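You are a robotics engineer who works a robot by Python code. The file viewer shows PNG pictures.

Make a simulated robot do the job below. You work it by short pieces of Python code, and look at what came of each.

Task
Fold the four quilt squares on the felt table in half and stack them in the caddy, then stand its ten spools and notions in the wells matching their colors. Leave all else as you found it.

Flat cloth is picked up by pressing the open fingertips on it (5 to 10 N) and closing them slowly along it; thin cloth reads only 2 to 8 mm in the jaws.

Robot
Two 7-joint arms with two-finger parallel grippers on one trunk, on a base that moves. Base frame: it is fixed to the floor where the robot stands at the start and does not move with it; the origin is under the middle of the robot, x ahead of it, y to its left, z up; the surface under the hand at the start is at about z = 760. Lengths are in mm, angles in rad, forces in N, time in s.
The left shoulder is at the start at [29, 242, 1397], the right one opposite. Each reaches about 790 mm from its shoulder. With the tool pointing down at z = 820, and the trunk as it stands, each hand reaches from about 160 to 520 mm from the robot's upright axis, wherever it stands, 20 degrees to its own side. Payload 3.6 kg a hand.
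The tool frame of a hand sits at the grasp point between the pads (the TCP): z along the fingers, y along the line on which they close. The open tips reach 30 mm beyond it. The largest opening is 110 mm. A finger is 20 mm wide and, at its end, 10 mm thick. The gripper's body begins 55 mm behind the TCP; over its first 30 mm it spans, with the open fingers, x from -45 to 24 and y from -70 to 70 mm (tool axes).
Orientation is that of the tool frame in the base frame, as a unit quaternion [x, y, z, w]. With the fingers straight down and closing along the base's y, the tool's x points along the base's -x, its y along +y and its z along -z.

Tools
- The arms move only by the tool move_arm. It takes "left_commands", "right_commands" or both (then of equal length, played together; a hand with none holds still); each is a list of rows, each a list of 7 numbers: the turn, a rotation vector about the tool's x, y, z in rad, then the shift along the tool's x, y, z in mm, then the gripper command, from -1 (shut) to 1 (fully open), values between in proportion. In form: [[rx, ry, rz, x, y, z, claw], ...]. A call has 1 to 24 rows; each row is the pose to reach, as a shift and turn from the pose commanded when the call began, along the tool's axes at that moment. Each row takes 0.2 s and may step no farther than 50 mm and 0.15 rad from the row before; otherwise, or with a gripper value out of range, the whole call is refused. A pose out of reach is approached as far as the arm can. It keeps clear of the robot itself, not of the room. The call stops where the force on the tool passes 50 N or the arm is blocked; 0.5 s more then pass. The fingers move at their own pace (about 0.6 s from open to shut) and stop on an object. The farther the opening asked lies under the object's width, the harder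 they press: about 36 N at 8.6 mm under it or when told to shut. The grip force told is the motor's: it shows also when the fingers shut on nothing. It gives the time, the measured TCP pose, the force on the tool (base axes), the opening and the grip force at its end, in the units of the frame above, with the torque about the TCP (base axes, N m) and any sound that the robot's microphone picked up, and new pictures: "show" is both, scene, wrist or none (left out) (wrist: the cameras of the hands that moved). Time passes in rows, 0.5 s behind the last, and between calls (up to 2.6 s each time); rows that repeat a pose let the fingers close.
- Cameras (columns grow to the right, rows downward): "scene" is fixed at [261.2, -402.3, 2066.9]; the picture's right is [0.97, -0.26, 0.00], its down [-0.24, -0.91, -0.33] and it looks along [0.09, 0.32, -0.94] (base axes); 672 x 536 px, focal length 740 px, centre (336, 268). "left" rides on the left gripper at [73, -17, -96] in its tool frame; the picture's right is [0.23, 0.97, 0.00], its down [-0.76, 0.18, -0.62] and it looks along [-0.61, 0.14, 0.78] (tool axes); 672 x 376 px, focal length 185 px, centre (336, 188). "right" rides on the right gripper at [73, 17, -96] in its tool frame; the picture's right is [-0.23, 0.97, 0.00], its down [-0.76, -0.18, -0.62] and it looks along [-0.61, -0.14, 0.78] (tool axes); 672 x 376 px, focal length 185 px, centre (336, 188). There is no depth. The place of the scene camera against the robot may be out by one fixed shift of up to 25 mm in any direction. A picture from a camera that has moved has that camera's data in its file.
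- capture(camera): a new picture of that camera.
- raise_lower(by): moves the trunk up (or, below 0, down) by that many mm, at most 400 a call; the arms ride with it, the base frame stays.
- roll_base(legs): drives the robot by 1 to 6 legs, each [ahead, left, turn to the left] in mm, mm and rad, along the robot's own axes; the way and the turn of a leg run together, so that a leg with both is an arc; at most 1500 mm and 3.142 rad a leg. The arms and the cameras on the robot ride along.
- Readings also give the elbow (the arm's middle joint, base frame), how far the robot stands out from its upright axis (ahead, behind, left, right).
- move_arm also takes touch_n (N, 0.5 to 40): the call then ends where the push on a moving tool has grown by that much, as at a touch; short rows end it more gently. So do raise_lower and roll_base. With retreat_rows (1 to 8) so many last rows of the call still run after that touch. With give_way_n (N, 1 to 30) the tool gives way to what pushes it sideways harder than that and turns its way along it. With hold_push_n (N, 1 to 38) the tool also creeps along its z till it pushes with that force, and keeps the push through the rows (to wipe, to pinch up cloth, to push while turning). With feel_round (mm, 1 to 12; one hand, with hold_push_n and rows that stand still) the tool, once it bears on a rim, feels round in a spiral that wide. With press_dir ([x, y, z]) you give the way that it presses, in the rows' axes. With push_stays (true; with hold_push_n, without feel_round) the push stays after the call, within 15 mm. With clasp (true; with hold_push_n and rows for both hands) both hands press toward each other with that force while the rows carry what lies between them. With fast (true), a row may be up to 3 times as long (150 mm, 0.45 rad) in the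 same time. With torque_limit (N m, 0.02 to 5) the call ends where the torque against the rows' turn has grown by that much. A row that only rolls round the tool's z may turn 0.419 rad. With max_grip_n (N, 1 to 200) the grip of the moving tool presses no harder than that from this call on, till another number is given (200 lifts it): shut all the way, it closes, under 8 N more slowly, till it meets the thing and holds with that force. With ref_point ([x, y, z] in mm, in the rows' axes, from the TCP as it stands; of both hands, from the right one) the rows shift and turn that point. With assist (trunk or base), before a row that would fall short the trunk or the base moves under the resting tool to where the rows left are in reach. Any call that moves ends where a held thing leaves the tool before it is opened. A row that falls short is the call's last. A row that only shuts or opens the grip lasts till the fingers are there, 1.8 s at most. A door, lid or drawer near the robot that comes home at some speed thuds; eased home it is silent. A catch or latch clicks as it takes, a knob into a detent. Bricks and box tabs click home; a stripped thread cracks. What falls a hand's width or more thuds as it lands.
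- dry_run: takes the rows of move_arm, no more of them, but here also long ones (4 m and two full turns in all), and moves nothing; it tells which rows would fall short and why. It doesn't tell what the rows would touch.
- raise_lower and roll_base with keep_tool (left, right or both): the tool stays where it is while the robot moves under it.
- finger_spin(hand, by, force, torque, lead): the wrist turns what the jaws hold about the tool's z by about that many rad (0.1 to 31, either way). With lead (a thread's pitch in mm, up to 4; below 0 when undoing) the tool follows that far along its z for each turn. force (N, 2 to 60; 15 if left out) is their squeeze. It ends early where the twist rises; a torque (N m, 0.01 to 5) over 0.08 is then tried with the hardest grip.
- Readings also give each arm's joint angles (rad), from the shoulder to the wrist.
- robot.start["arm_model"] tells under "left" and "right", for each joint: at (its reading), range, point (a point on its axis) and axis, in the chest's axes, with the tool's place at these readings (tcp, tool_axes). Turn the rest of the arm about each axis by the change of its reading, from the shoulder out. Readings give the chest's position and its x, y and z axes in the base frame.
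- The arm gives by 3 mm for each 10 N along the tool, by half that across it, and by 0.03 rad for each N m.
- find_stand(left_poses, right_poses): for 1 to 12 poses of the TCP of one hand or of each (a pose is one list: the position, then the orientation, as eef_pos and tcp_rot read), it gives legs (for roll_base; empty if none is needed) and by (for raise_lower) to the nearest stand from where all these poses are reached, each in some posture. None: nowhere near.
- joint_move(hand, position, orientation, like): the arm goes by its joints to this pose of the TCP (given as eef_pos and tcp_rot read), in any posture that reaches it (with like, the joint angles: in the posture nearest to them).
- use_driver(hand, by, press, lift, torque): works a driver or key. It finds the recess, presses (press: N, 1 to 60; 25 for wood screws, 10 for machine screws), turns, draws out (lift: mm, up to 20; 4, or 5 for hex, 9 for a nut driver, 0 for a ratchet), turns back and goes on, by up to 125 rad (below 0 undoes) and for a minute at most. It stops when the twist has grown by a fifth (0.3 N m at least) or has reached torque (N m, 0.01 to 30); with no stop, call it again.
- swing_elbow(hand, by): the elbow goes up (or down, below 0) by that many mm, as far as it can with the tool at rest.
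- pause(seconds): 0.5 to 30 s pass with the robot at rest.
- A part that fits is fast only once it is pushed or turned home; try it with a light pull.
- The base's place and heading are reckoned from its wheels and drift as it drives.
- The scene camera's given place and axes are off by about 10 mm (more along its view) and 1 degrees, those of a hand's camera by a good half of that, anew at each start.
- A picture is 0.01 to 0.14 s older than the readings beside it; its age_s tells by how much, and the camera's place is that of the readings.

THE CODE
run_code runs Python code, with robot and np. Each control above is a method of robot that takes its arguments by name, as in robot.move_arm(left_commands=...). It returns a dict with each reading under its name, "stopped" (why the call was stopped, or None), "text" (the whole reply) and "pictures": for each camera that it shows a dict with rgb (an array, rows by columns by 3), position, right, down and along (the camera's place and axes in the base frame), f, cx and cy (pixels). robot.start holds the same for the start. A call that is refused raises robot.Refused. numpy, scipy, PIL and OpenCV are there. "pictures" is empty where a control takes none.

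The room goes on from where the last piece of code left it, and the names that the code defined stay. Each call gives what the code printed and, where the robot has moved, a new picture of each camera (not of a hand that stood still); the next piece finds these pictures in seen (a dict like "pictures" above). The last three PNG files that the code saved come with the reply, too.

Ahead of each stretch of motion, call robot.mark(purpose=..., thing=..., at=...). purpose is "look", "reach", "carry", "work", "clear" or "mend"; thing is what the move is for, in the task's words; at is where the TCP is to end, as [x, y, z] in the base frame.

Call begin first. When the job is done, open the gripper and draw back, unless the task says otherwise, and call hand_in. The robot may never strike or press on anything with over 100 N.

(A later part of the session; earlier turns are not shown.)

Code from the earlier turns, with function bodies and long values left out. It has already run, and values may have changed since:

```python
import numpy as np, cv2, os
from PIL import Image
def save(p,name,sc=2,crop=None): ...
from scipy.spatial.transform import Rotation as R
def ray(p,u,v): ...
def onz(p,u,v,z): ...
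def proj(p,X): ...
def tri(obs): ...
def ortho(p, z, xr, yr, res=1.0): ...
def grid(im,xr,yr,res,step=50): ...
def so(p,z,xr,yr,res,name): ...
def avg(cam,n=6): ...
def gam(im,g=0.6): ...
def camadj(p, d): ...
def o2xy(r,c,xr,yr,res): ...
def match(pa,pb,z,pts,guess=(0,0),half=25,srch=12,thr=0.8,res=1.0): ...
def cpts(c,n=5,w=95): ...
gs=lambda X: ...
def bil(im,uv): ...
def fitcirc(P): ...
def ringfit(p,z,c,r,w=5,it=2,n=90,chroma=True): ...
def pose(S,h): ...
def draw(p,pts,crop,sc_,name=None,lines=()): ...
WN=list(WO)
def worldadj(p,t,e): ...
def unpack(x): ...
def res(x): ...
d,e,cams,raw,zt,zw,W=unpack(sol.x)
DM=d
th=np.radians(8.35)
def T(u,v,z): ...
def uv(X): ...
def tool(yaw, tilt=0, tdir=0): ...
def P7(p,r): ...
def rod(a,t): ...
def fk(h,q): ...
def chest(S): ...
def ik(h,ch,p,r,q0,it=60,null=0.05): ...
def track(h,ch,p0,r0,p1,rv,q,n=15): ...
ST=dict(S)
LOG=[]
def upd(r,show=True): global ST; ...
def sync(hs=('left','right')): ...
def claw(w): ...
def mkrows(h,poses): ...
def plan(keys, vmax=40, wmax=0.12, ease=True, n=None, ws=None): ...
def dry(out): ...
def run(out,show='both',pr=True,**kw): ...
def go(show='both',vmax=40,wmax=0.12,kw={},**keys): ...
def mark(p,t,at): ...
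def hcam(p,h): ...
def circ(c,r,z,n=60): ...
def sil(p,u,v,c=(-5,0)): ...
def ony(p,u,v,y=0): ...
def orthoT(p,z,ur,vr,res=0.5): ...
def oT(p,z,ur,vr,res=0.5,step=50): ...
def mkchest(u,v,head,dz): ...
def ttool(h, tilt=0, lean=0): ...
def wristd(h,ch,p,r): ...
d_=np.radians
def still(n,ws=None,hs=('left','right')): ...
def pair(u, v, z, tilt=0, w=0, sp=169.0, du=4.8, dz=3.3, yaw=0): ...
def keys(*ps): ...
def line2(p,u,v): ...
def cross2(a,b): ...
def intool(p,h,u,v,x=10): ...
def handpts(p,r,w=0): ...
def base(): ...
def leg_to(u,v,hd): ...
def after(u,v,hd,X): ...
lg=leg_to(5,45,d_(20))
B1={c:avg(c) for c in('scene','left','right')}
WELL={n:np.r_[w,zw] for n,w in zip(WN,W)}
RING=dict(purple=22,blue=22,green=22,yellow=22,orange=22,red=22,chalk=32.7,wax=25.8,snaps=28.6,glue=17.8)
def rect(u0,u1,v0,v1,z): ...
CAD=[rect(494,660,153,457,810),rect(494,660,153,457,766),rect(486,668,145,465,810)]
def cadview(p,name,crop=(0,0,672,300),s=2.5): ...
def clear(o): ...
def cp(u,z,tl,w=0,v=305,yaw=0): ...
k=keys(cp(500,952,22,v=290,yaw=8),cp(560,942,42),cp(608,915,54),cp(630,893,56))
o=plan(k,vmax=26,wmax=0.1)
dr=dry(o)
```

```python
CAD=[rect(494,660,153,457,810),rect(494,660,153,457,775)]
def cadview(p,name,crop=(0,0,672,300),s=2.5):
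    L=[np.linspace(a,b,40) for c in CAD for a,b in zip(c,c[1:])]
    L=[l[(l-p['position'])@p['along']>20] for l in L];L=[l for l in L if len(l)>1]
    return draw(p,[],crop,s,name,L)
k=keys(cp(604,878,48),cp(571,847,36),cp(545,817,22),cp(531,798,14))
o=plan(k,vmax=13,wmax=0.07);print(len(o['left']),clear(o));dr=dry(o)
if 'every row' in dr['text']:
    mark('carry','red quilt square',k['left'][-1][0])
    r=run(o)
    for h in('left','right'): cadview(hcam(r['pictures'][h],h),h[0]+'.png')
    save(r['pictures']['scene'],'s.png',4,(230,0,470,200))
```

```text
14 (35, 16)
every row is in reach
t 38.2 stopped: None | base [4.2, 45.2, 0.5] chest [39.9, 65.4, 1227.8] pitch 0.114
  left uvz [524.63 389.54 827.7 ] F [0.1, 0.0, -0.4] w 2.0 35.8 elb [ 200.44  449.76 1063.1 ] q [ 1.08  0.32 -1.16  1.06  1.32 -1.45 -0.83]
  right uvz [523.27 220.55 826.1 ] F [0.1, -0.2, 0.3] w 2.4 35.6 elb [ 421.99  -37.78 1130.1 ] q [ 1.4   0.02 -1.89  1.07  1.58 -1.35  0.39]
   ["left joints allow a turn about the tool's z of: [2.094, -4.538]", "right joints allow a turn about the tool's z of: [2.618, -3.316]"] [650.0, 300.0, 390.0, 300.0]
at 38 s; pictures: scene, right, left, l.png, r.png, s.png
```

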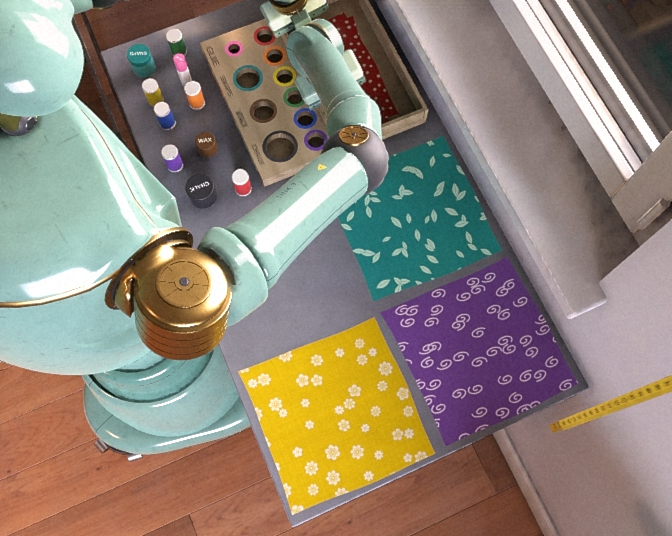

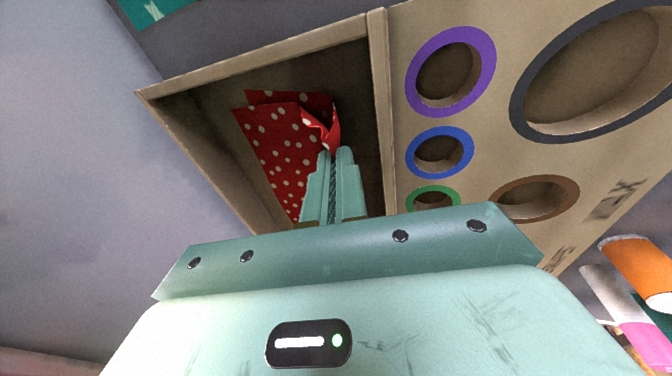

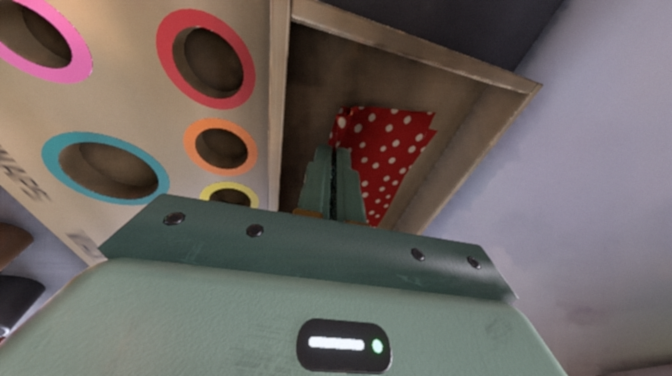

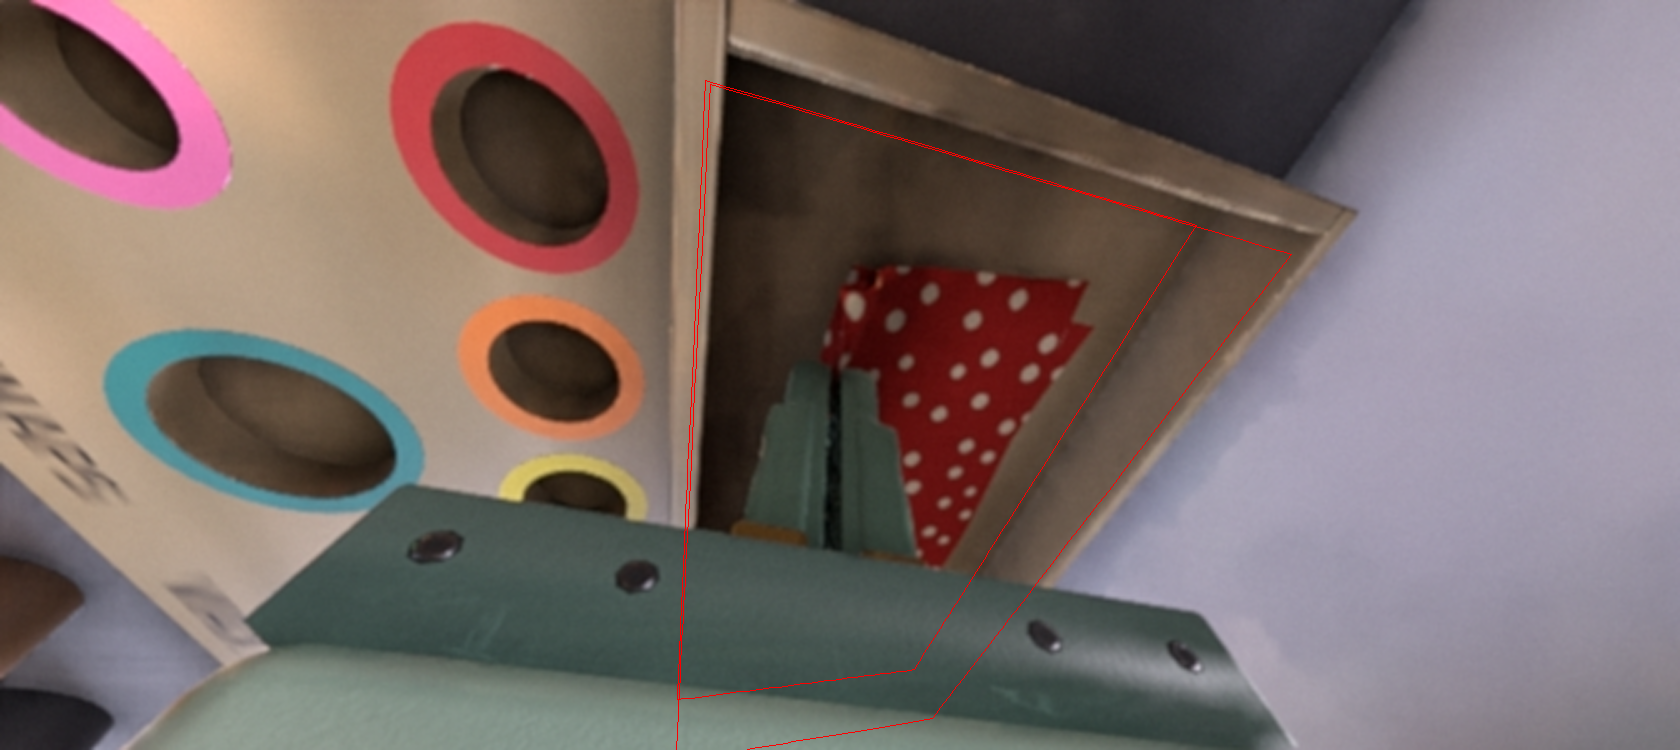

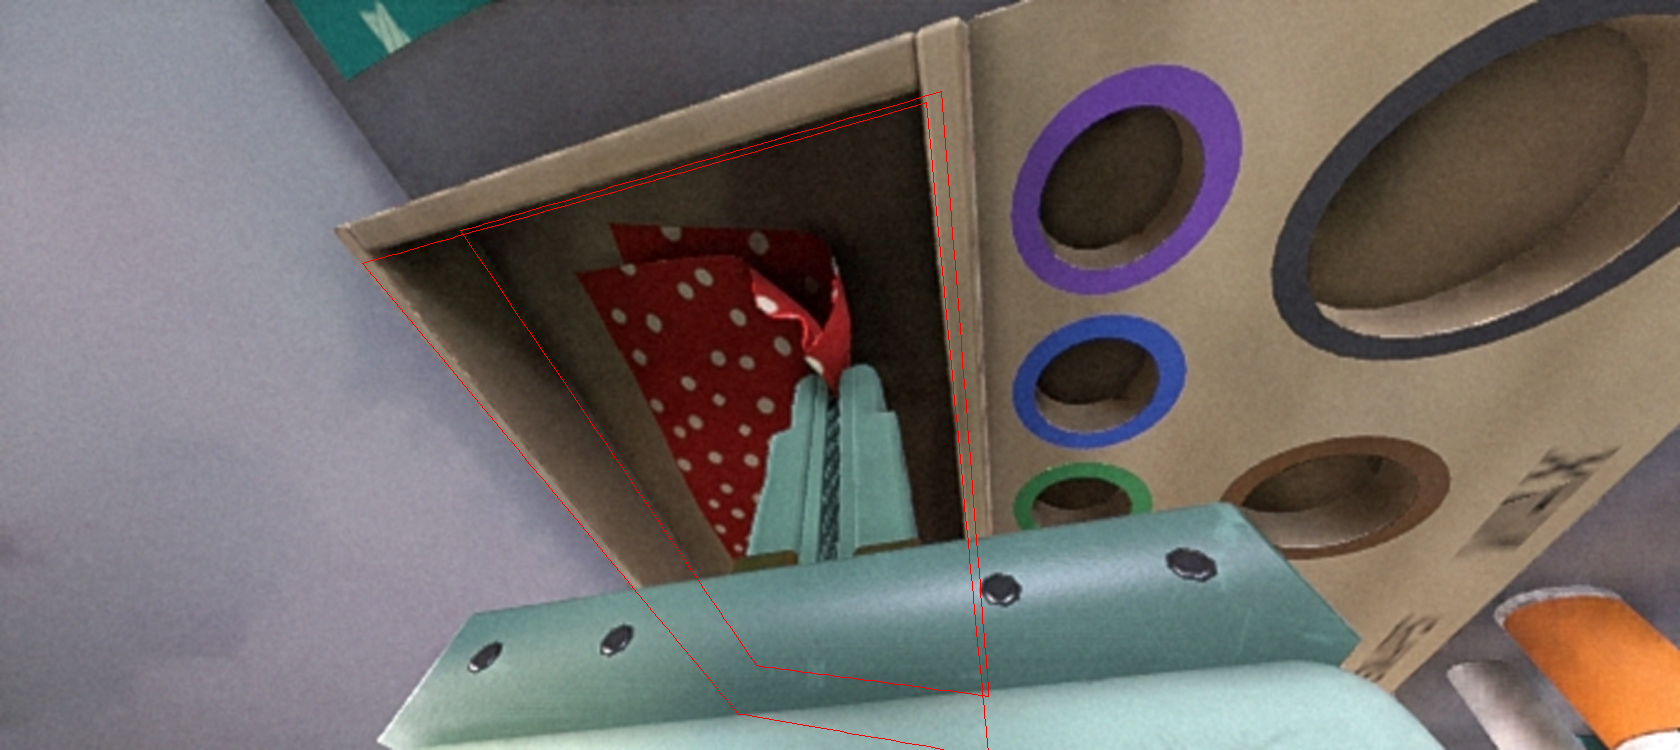

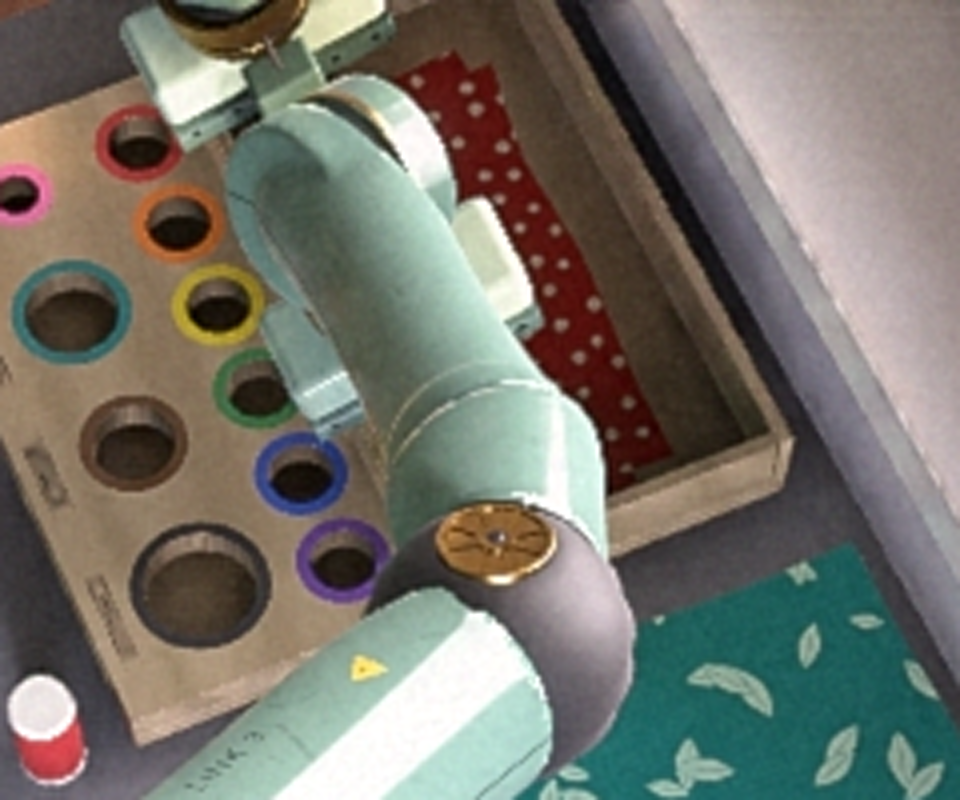

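```python
def compview(ps,z,name='s.png',g=0.6):
    ims=[]
    for p in ps:
        im=gam(orthoT(p,z,(470,690),(130,480),0.4),g);ims.append(grid(im,(470,690),(130,480),0.4,20))
    Image.fromarray(np.vstack(ims)).save(name)
def scam(p): return camadj(p,DM['scene'])
pl_,pr_,ps_=hcam(avg('left',3),'left'),hcam(avg('right',3),'right'),scam(avg('scene',3))
print(uv(tri([(pl_,1090/2.5,281/2.5),(ps_,230+453/4,50/4)])[0]),uv(tri([(pl_,1093/2.5,325/2.5),(ps_,230+495/4,67/4)])[0]))
compview([pl_,pr_,ps_],773)
```

```text
[626.24 431.25 773.79] [642.27 415.55 770.44]
at 38 s; pictures: s.png
```

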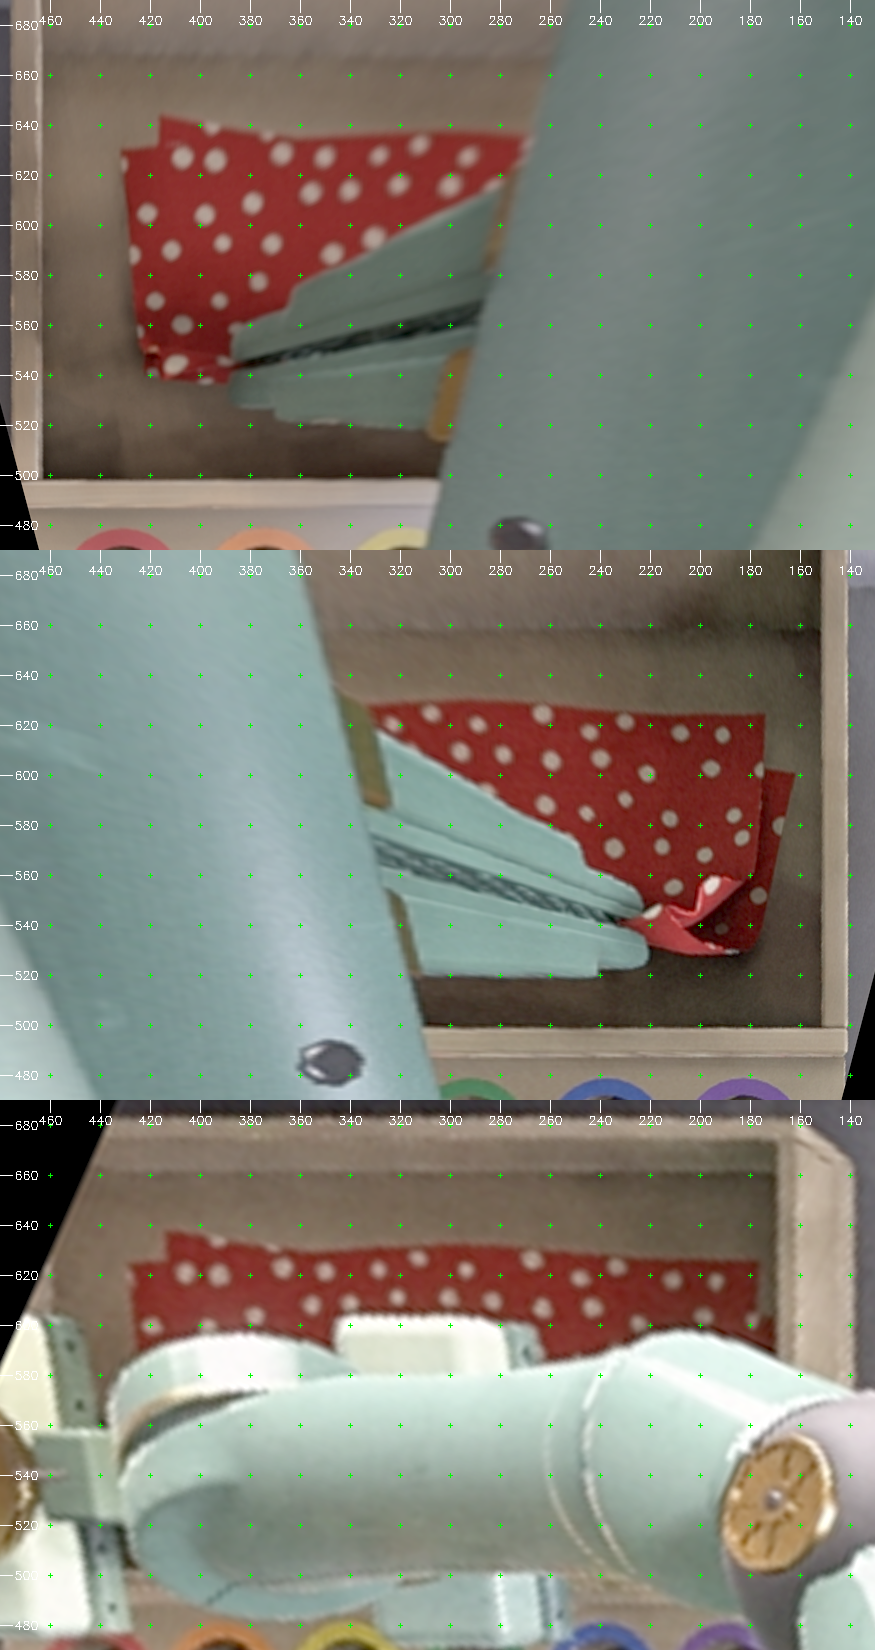

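```python
def cp(u,z,tl,w=0,v=305,yaw=0,sp=172): return pair(u,v,z,d_(tl),w,sp=sp,du=3,dz=2,yaw=d_(yaw))
k=keys(cp(552,845,28),cp(598,895,48),cp(641,890,60,yaw=3))
o=plan(k,vmax=18,wmax=0.09);print(len(o['left']),clear(o));dr=dry(o)
if 'every row' in dr['text']:
    mark('mend','red quilt square',k['left'][-1][0])
    r=run(o)
    for h in('left','right'): cadview(hcam(r['pictures'][h],h),h[0]+'.png')
    save(r['pictures']['scene'],'s.png',4,(230,0,470,200))
```

```text
12 (26, 19)
every row is in reach
t 41.8 stopped: None | base [4.2, 45.2, 0.5] chest [39.9, 65.3, 1227.4] pitch 0.114
  left uvz [612.22 389.93 907.4 ] F [0.2, -0.1, -0.6] w 2.0 35.4 elb [ 168.91  455.3  1033.1 ] q [ 0.94  0.37 -1.02  1.24  0.43 -0.71 -0.67]
  right uvz [617.01 218.11 905.3 ] F [0.2, -0.1, 0.0] w 2.4 36.9 elb [ 428.19  -30.61 1163.  ] q [ 1.53 -0.01 -2.15  1.2   0.94 -1.49  0.95]
   ["left joints allow a turn about the tool's z of: [4.014, -2.793]", "right joints allow a turn about the tool's z of: [3.142, -4.014]"] [720.0, 300.0, 410.0, 310.0]
at 42 s; pictures: scene, right, left, l.png, r.png, s.png
```

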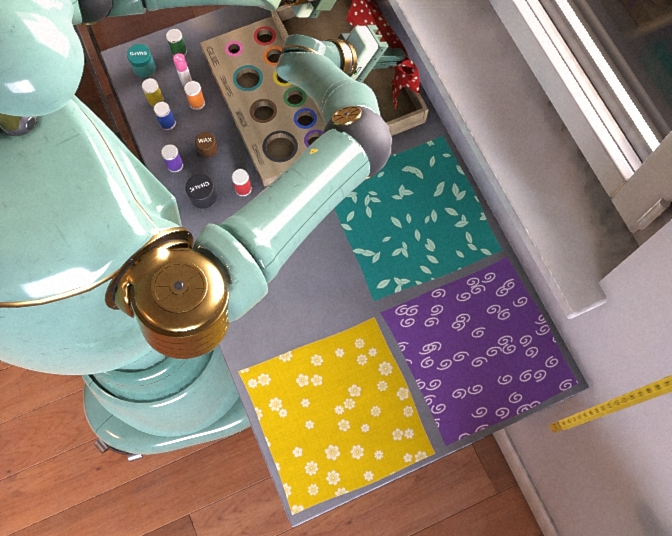

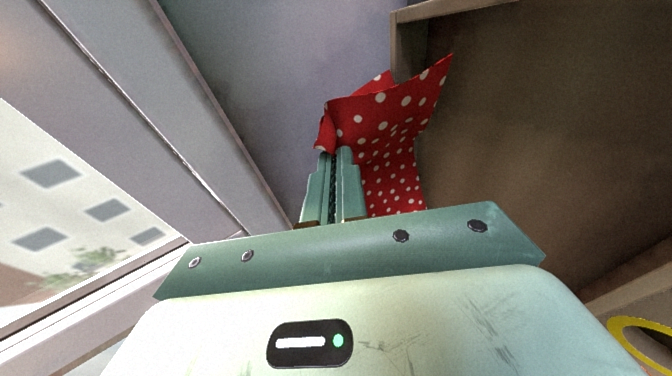

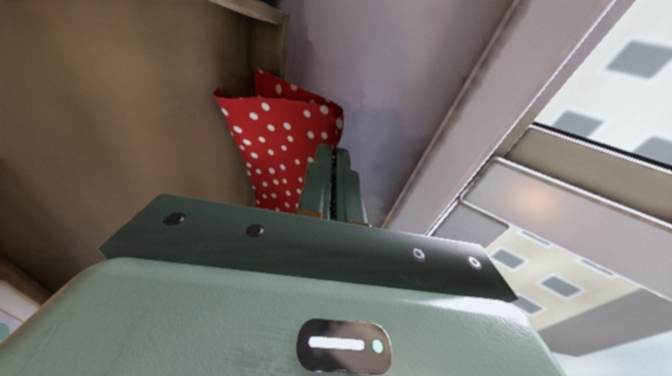

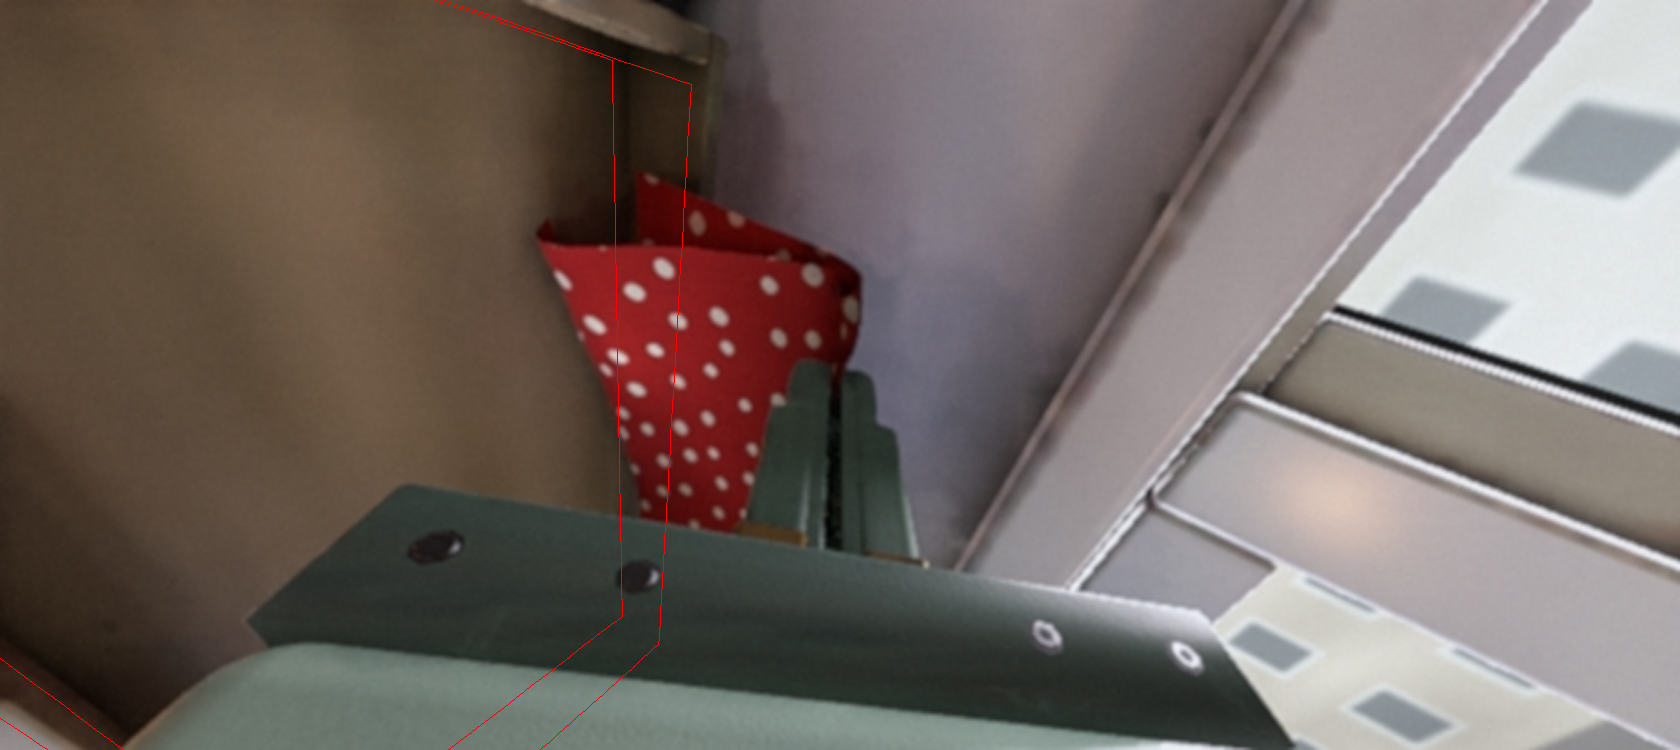

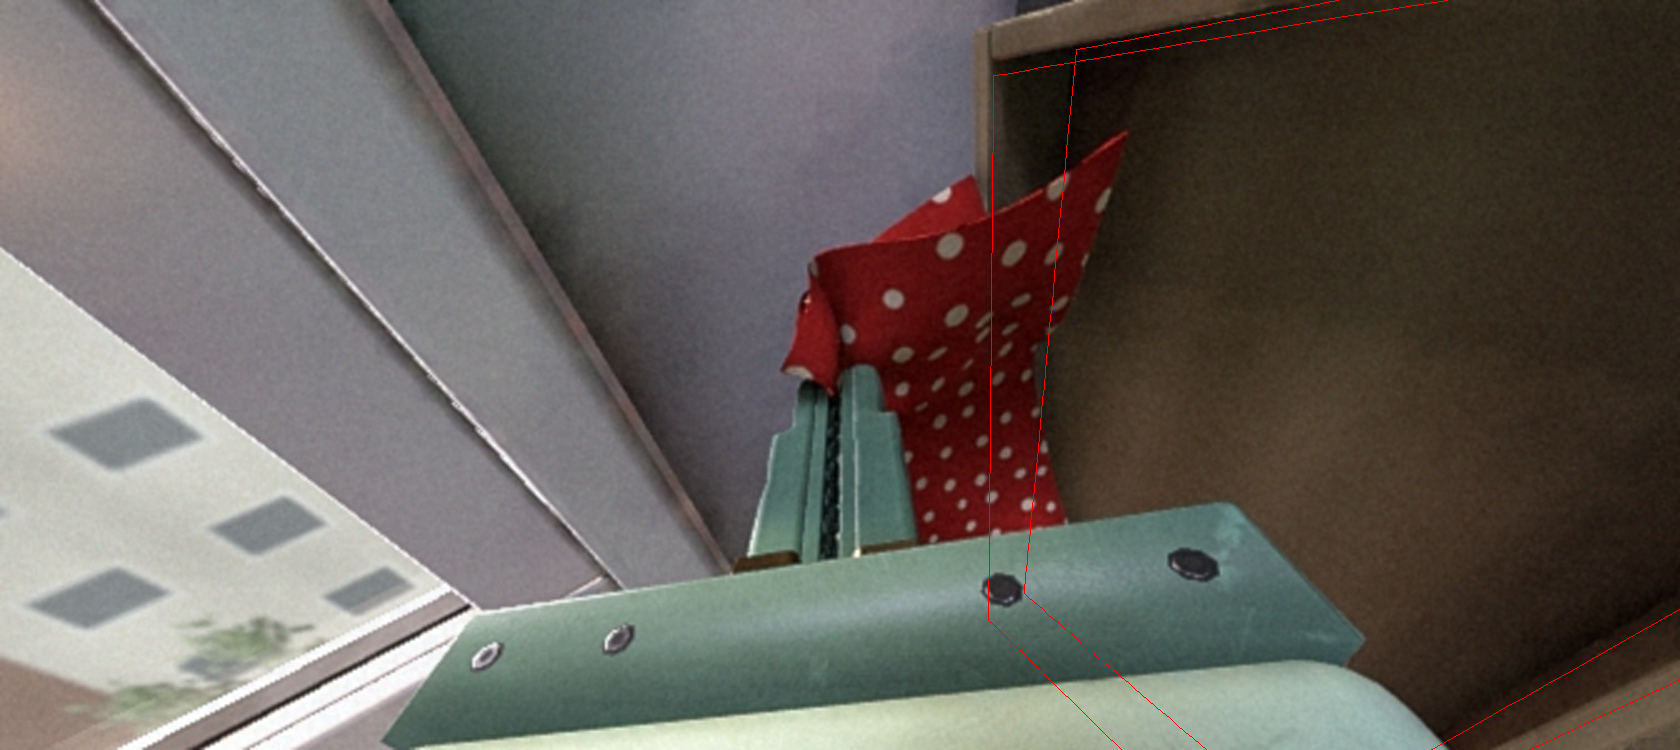

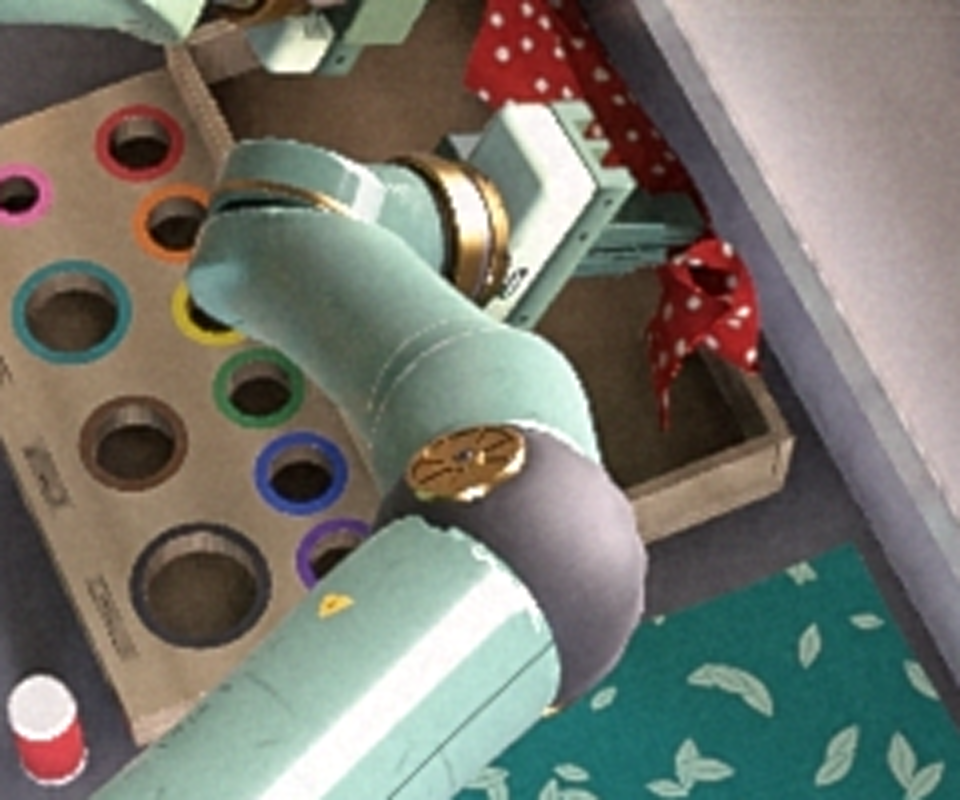

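```python
k=keys(cp(629,881,56,yaw=3),cp(601,861,47,yaw=2),cp(569,833,35,yaw=1),cp(547,809,22),cp(535,794,15))
o=plan(k,vmax=13,wmax=0.07);print(len(o['left']),clear(o));dr=dry(o)
if 'every row' in dr['text']:
    mark('carry','red quilt square',k['left'][-1][0])
    r=run(o)
    compview([hcam(r['pictures']['left'],'left'),hcam(r['pictures']['right'],'right'),scam(r['pictures']['scene'])],773)
```

```text
15 (27, 18)
every row is in reach
t 45.2 stopped: None | base [4.2, 45.3, 0.5] chest [39.9, 65.4, 1227.1] pitch 0.114
  left uvz [528.16 391.55 824.6 ] F [0.1, 0.0, -0.2] w 2.0 35.6 elb [ 199.03  447.74 1059.  ] q [ 1.07  0.32 -1.14  1.05  1.29 -1.42 -0.86]
  right uvz [524.85 218.9  823.1 ] F [0.1, 0.3, 0.5] w 2.4 36.4 elb [ 422.6   -39.79 1129.1 ] q [ 1.4   0.02 -1.9   1.08  1.56 -1.33  0.4 ]
   ["left joints allow a turn about the tool's z of: [2.094, -4.014]", "right joints allow a turn about the tool's z of: [2.618, -3.316]"] [650.0, 300.0, 390.0, 300.0]
at 45 s; pictures: scene, right, left, s.png
```

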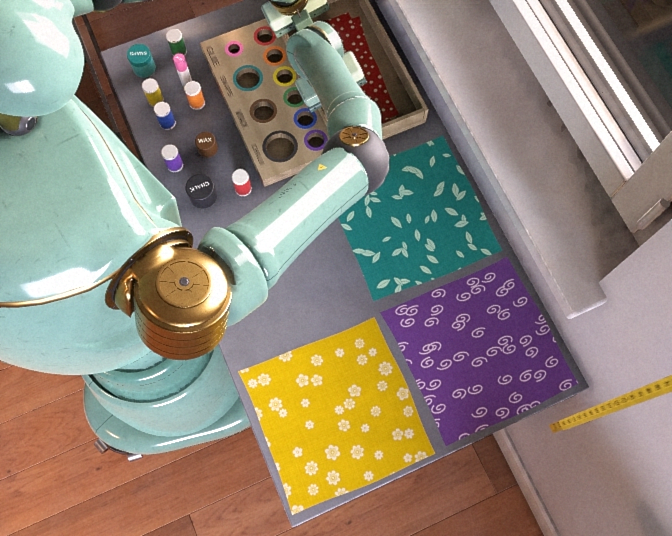

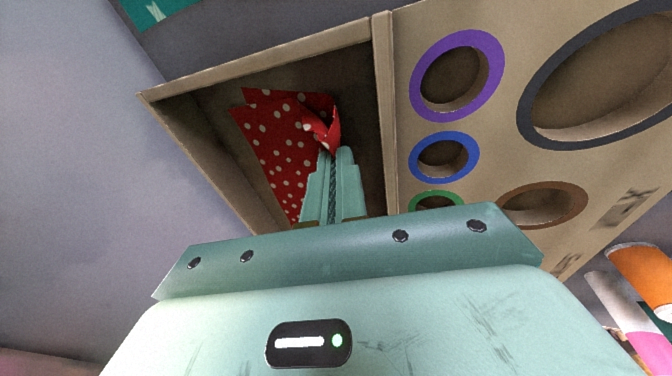

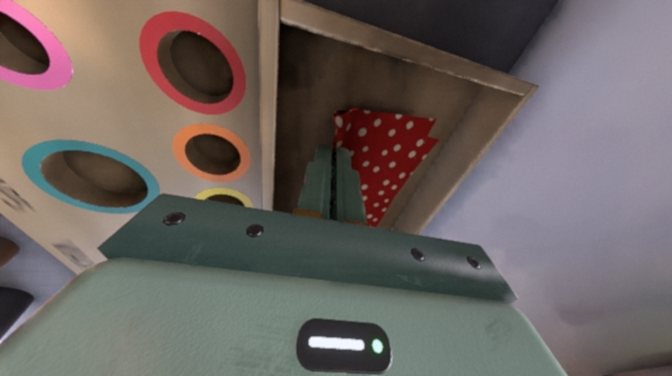

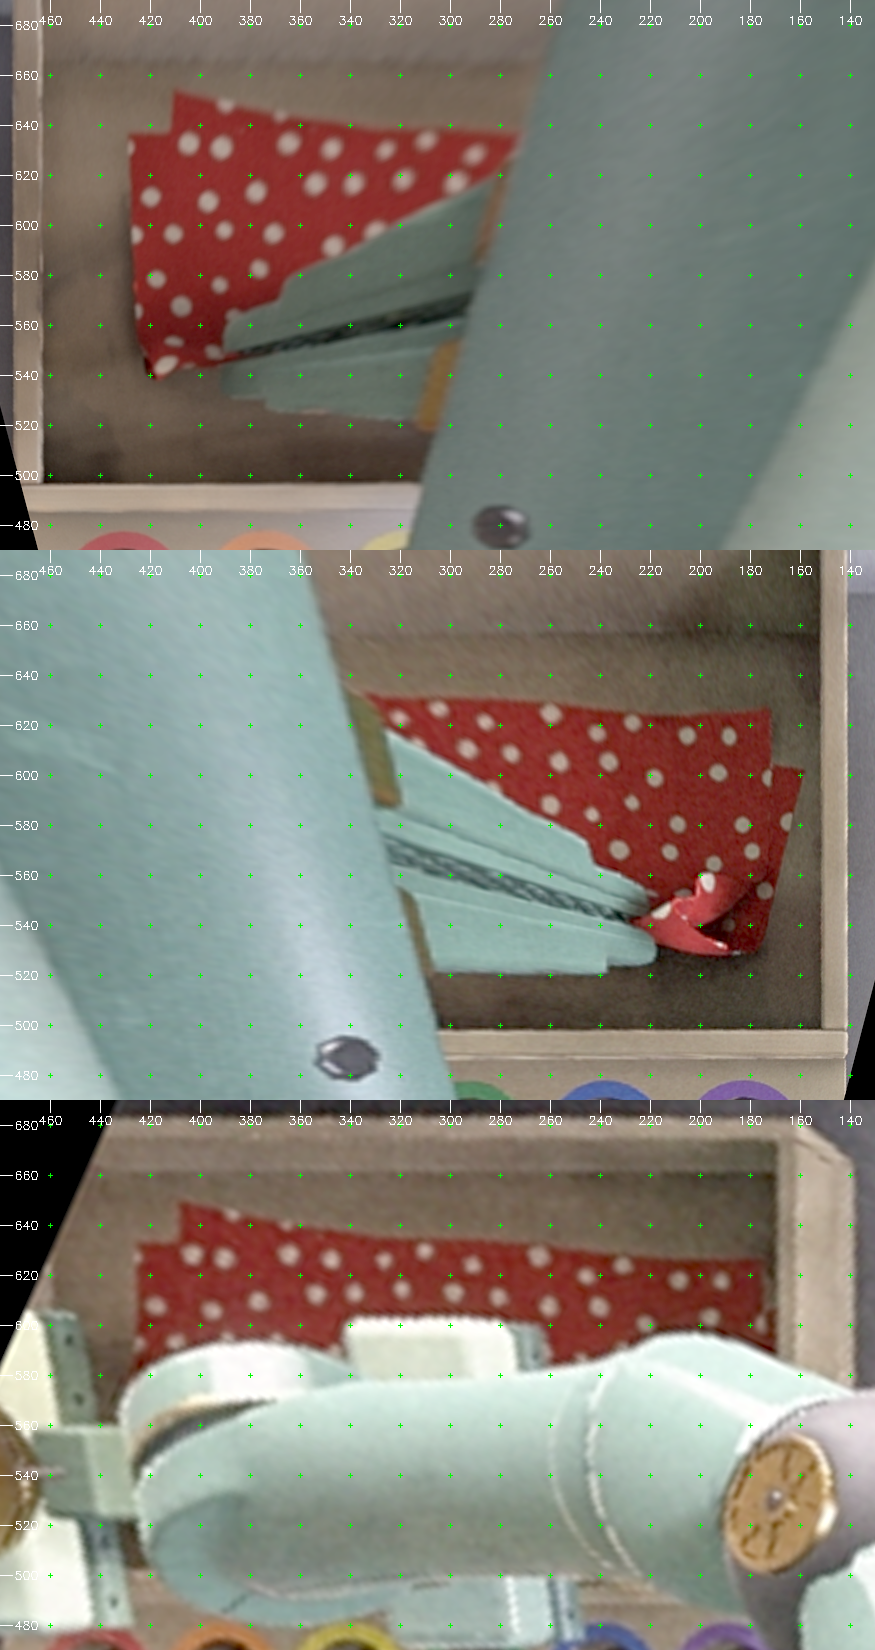

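```python
k=keys(cp(528,785,11))
o=plan(k,vmax=8);print(len(o['left']),clear(o))
mark('carry','red quilt square',k['left'][-1][0])
run(o,show='none',pr=False)
k=keys(cp(528,785,11,w=15),cp(524,812,11,w=15),cp(520,880,8,w=30))
o={h:[k[h][0]]*2 for h in k}
mark('clear','red quilt square',k['left'][-1][0])
print(clear(o));run(o,show='none')
o=plan({h:k[h][1:] for h in k},vmax=18);print(len(o['left']),clear(o))
r=run(o)
compview([hcam(r['pictures']['left'],'left'),hcam(r['pictures']['right'],'right'),scam(r['pictures']['scene'])],773)
```

```text
3 (64, 12)
(64, 6)
t 51.6 stopped: None | base [4.2, 45.2, 0.5] chest [40.0, 65.3, 1227.1] pitch 0.114
  left uvz [523.11 391.58 816.  ] F [0.2, -0.1, -0.1] w 15.0 0.1 elb [ 205.9   438.75 1061.1 ] q [ 1.08  0.28 -1.14  0.97  1.34 -1.47 -0.88]
  right uvz [519.65 219.26 814.6 ] F [0.1, 0.0, 0.2] w 15.3 0.1 elb [ 418.32  -35.93 1121.8 ] q [ 1.37  0.01 -1.87  1.01  1.62 -1.34  0.32]
   ["left joints allow a turn about the tool's z of: [2.094, -4.014]", "right joints allow a turn about the tool's z of: [2.618, -3.316]"] [650.0, 300.0, 380.0, 300.0]
8 (55, 5)
t 53.8 stopped: None | base [4.2, 45.2, 0.5] chest [40.0, 65.2, 1227.9] pitch 0.114
  left uvz [517.72 391.37 911.3 ] F [0.2, 0.1, -0.2] w 29.2 0.1 elb [ 210.56  464.34 1097.  ] q [ 1.2   0.35 -1.11  1.17  1.57 -1.82 -0.66]
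  right uvz [514.16 219.06 909.4 ] F [0.1, -0.1, 0.1] w 28.9 0.1 elb [ 441.59  -55.72 1180.  ] q [ 1.56  0.09 -1.82  1.23  1.84 -1.51  0.42]
   ["left joints allow a turn about the tool's z of: [2.269, -3.665]", "right joints allow a turn about the tool's z of: [2.793, -3.316]"] [650.0, 300.0, 400.0, 310.0]
at 54 s; pictures: scene, right, left, s.png
```

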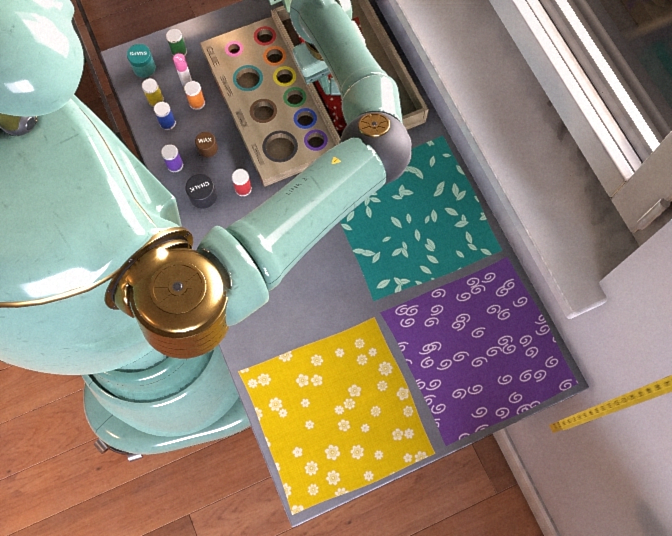

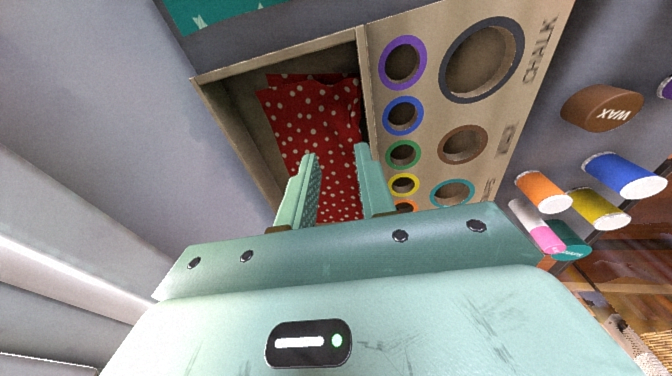

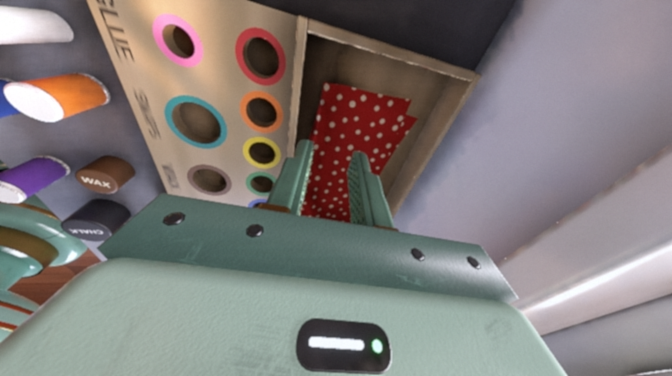

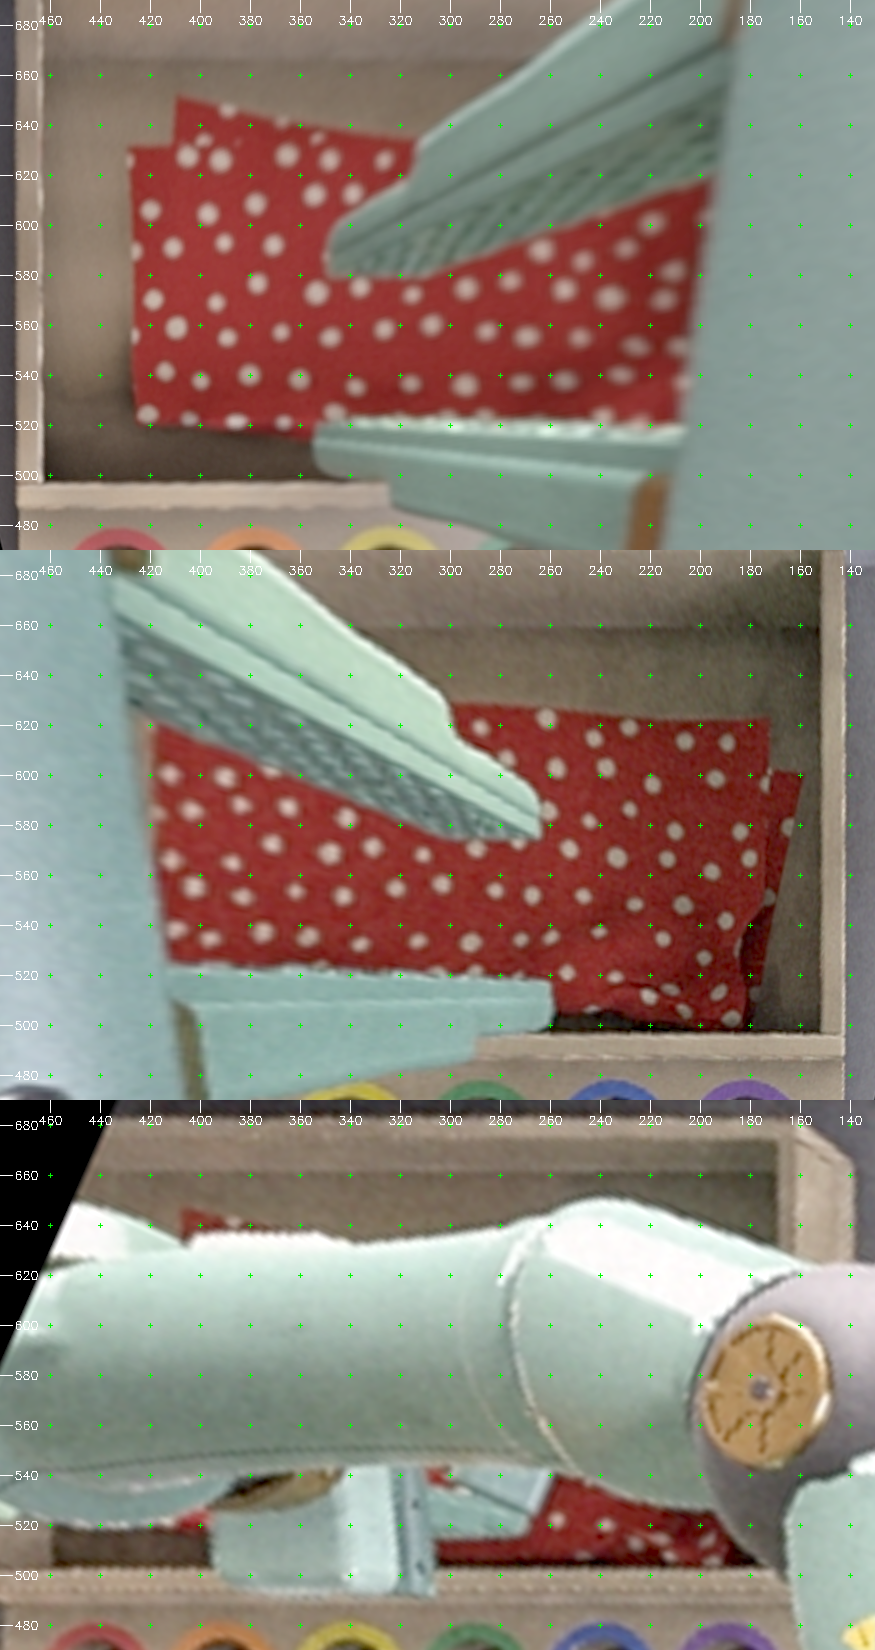

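```python
C1={c:avg(c) for c in('scene','left','right')};SC1=dict(ST)
for i,l in enumerate(LOG): print(i,l['time_s'],list(l['pictures']),l['left_grip_width'])
pa=[l for l in LOG if abs(l['time_s']-14.0)<0.15][0]['pictures'];pb=[l for l in LOG if abs(l['time_s']-23.8)<0.15][0]['pictures']
ims=[[oT(f(p),760,(140,430),(-170,130),0.5,20) for p,f in((q['left'],lambda p:hcam(p,'left')),(q['right'],lambda p:hcam(p,'right')),(q['scene'],scam))] for q in(pa,pb)]
Image.fromarray(np.vstack([np.hstack(x) for x in ims])).save('s.png')
save(gam(C1['right']['rgb'],0.6),'r.png',8,(240,50,400,230))
save(gam(C1['left']['rgb'],0.6),'l.png',8,(280,60,440,230))
```

```text
0 4.8 [] 110.2
1 8.4 ['scene', 'right', 'left'] 51.3
2 11.1 [] 51.3
3 12.4 [] 51.3
4 14.0 ['scene', 'right', 'left'] 48.6
5 23.8 ['scene', 'right', 'left'] 8.8
6 27.5 ['scene', 'right', 'left'] 2.0
7 30.8 ['scene'] 2.0
8 34.8 ['scene', 'right', 'left'] 2.0
9 38.2 ['scene', 'right', 'left'] 2.0
10 41.8 ['scene', 'right', 'left'] 2.0
11 45.2 ['scene', 'right', 'left'] 2.0
12 46.3 [] 2.0
13 51.6 [] 15.0
14 53.8 ['scene', 'right', 'left'] 29.2
at 54 s; pictures: s.png, r.png, l.png
```

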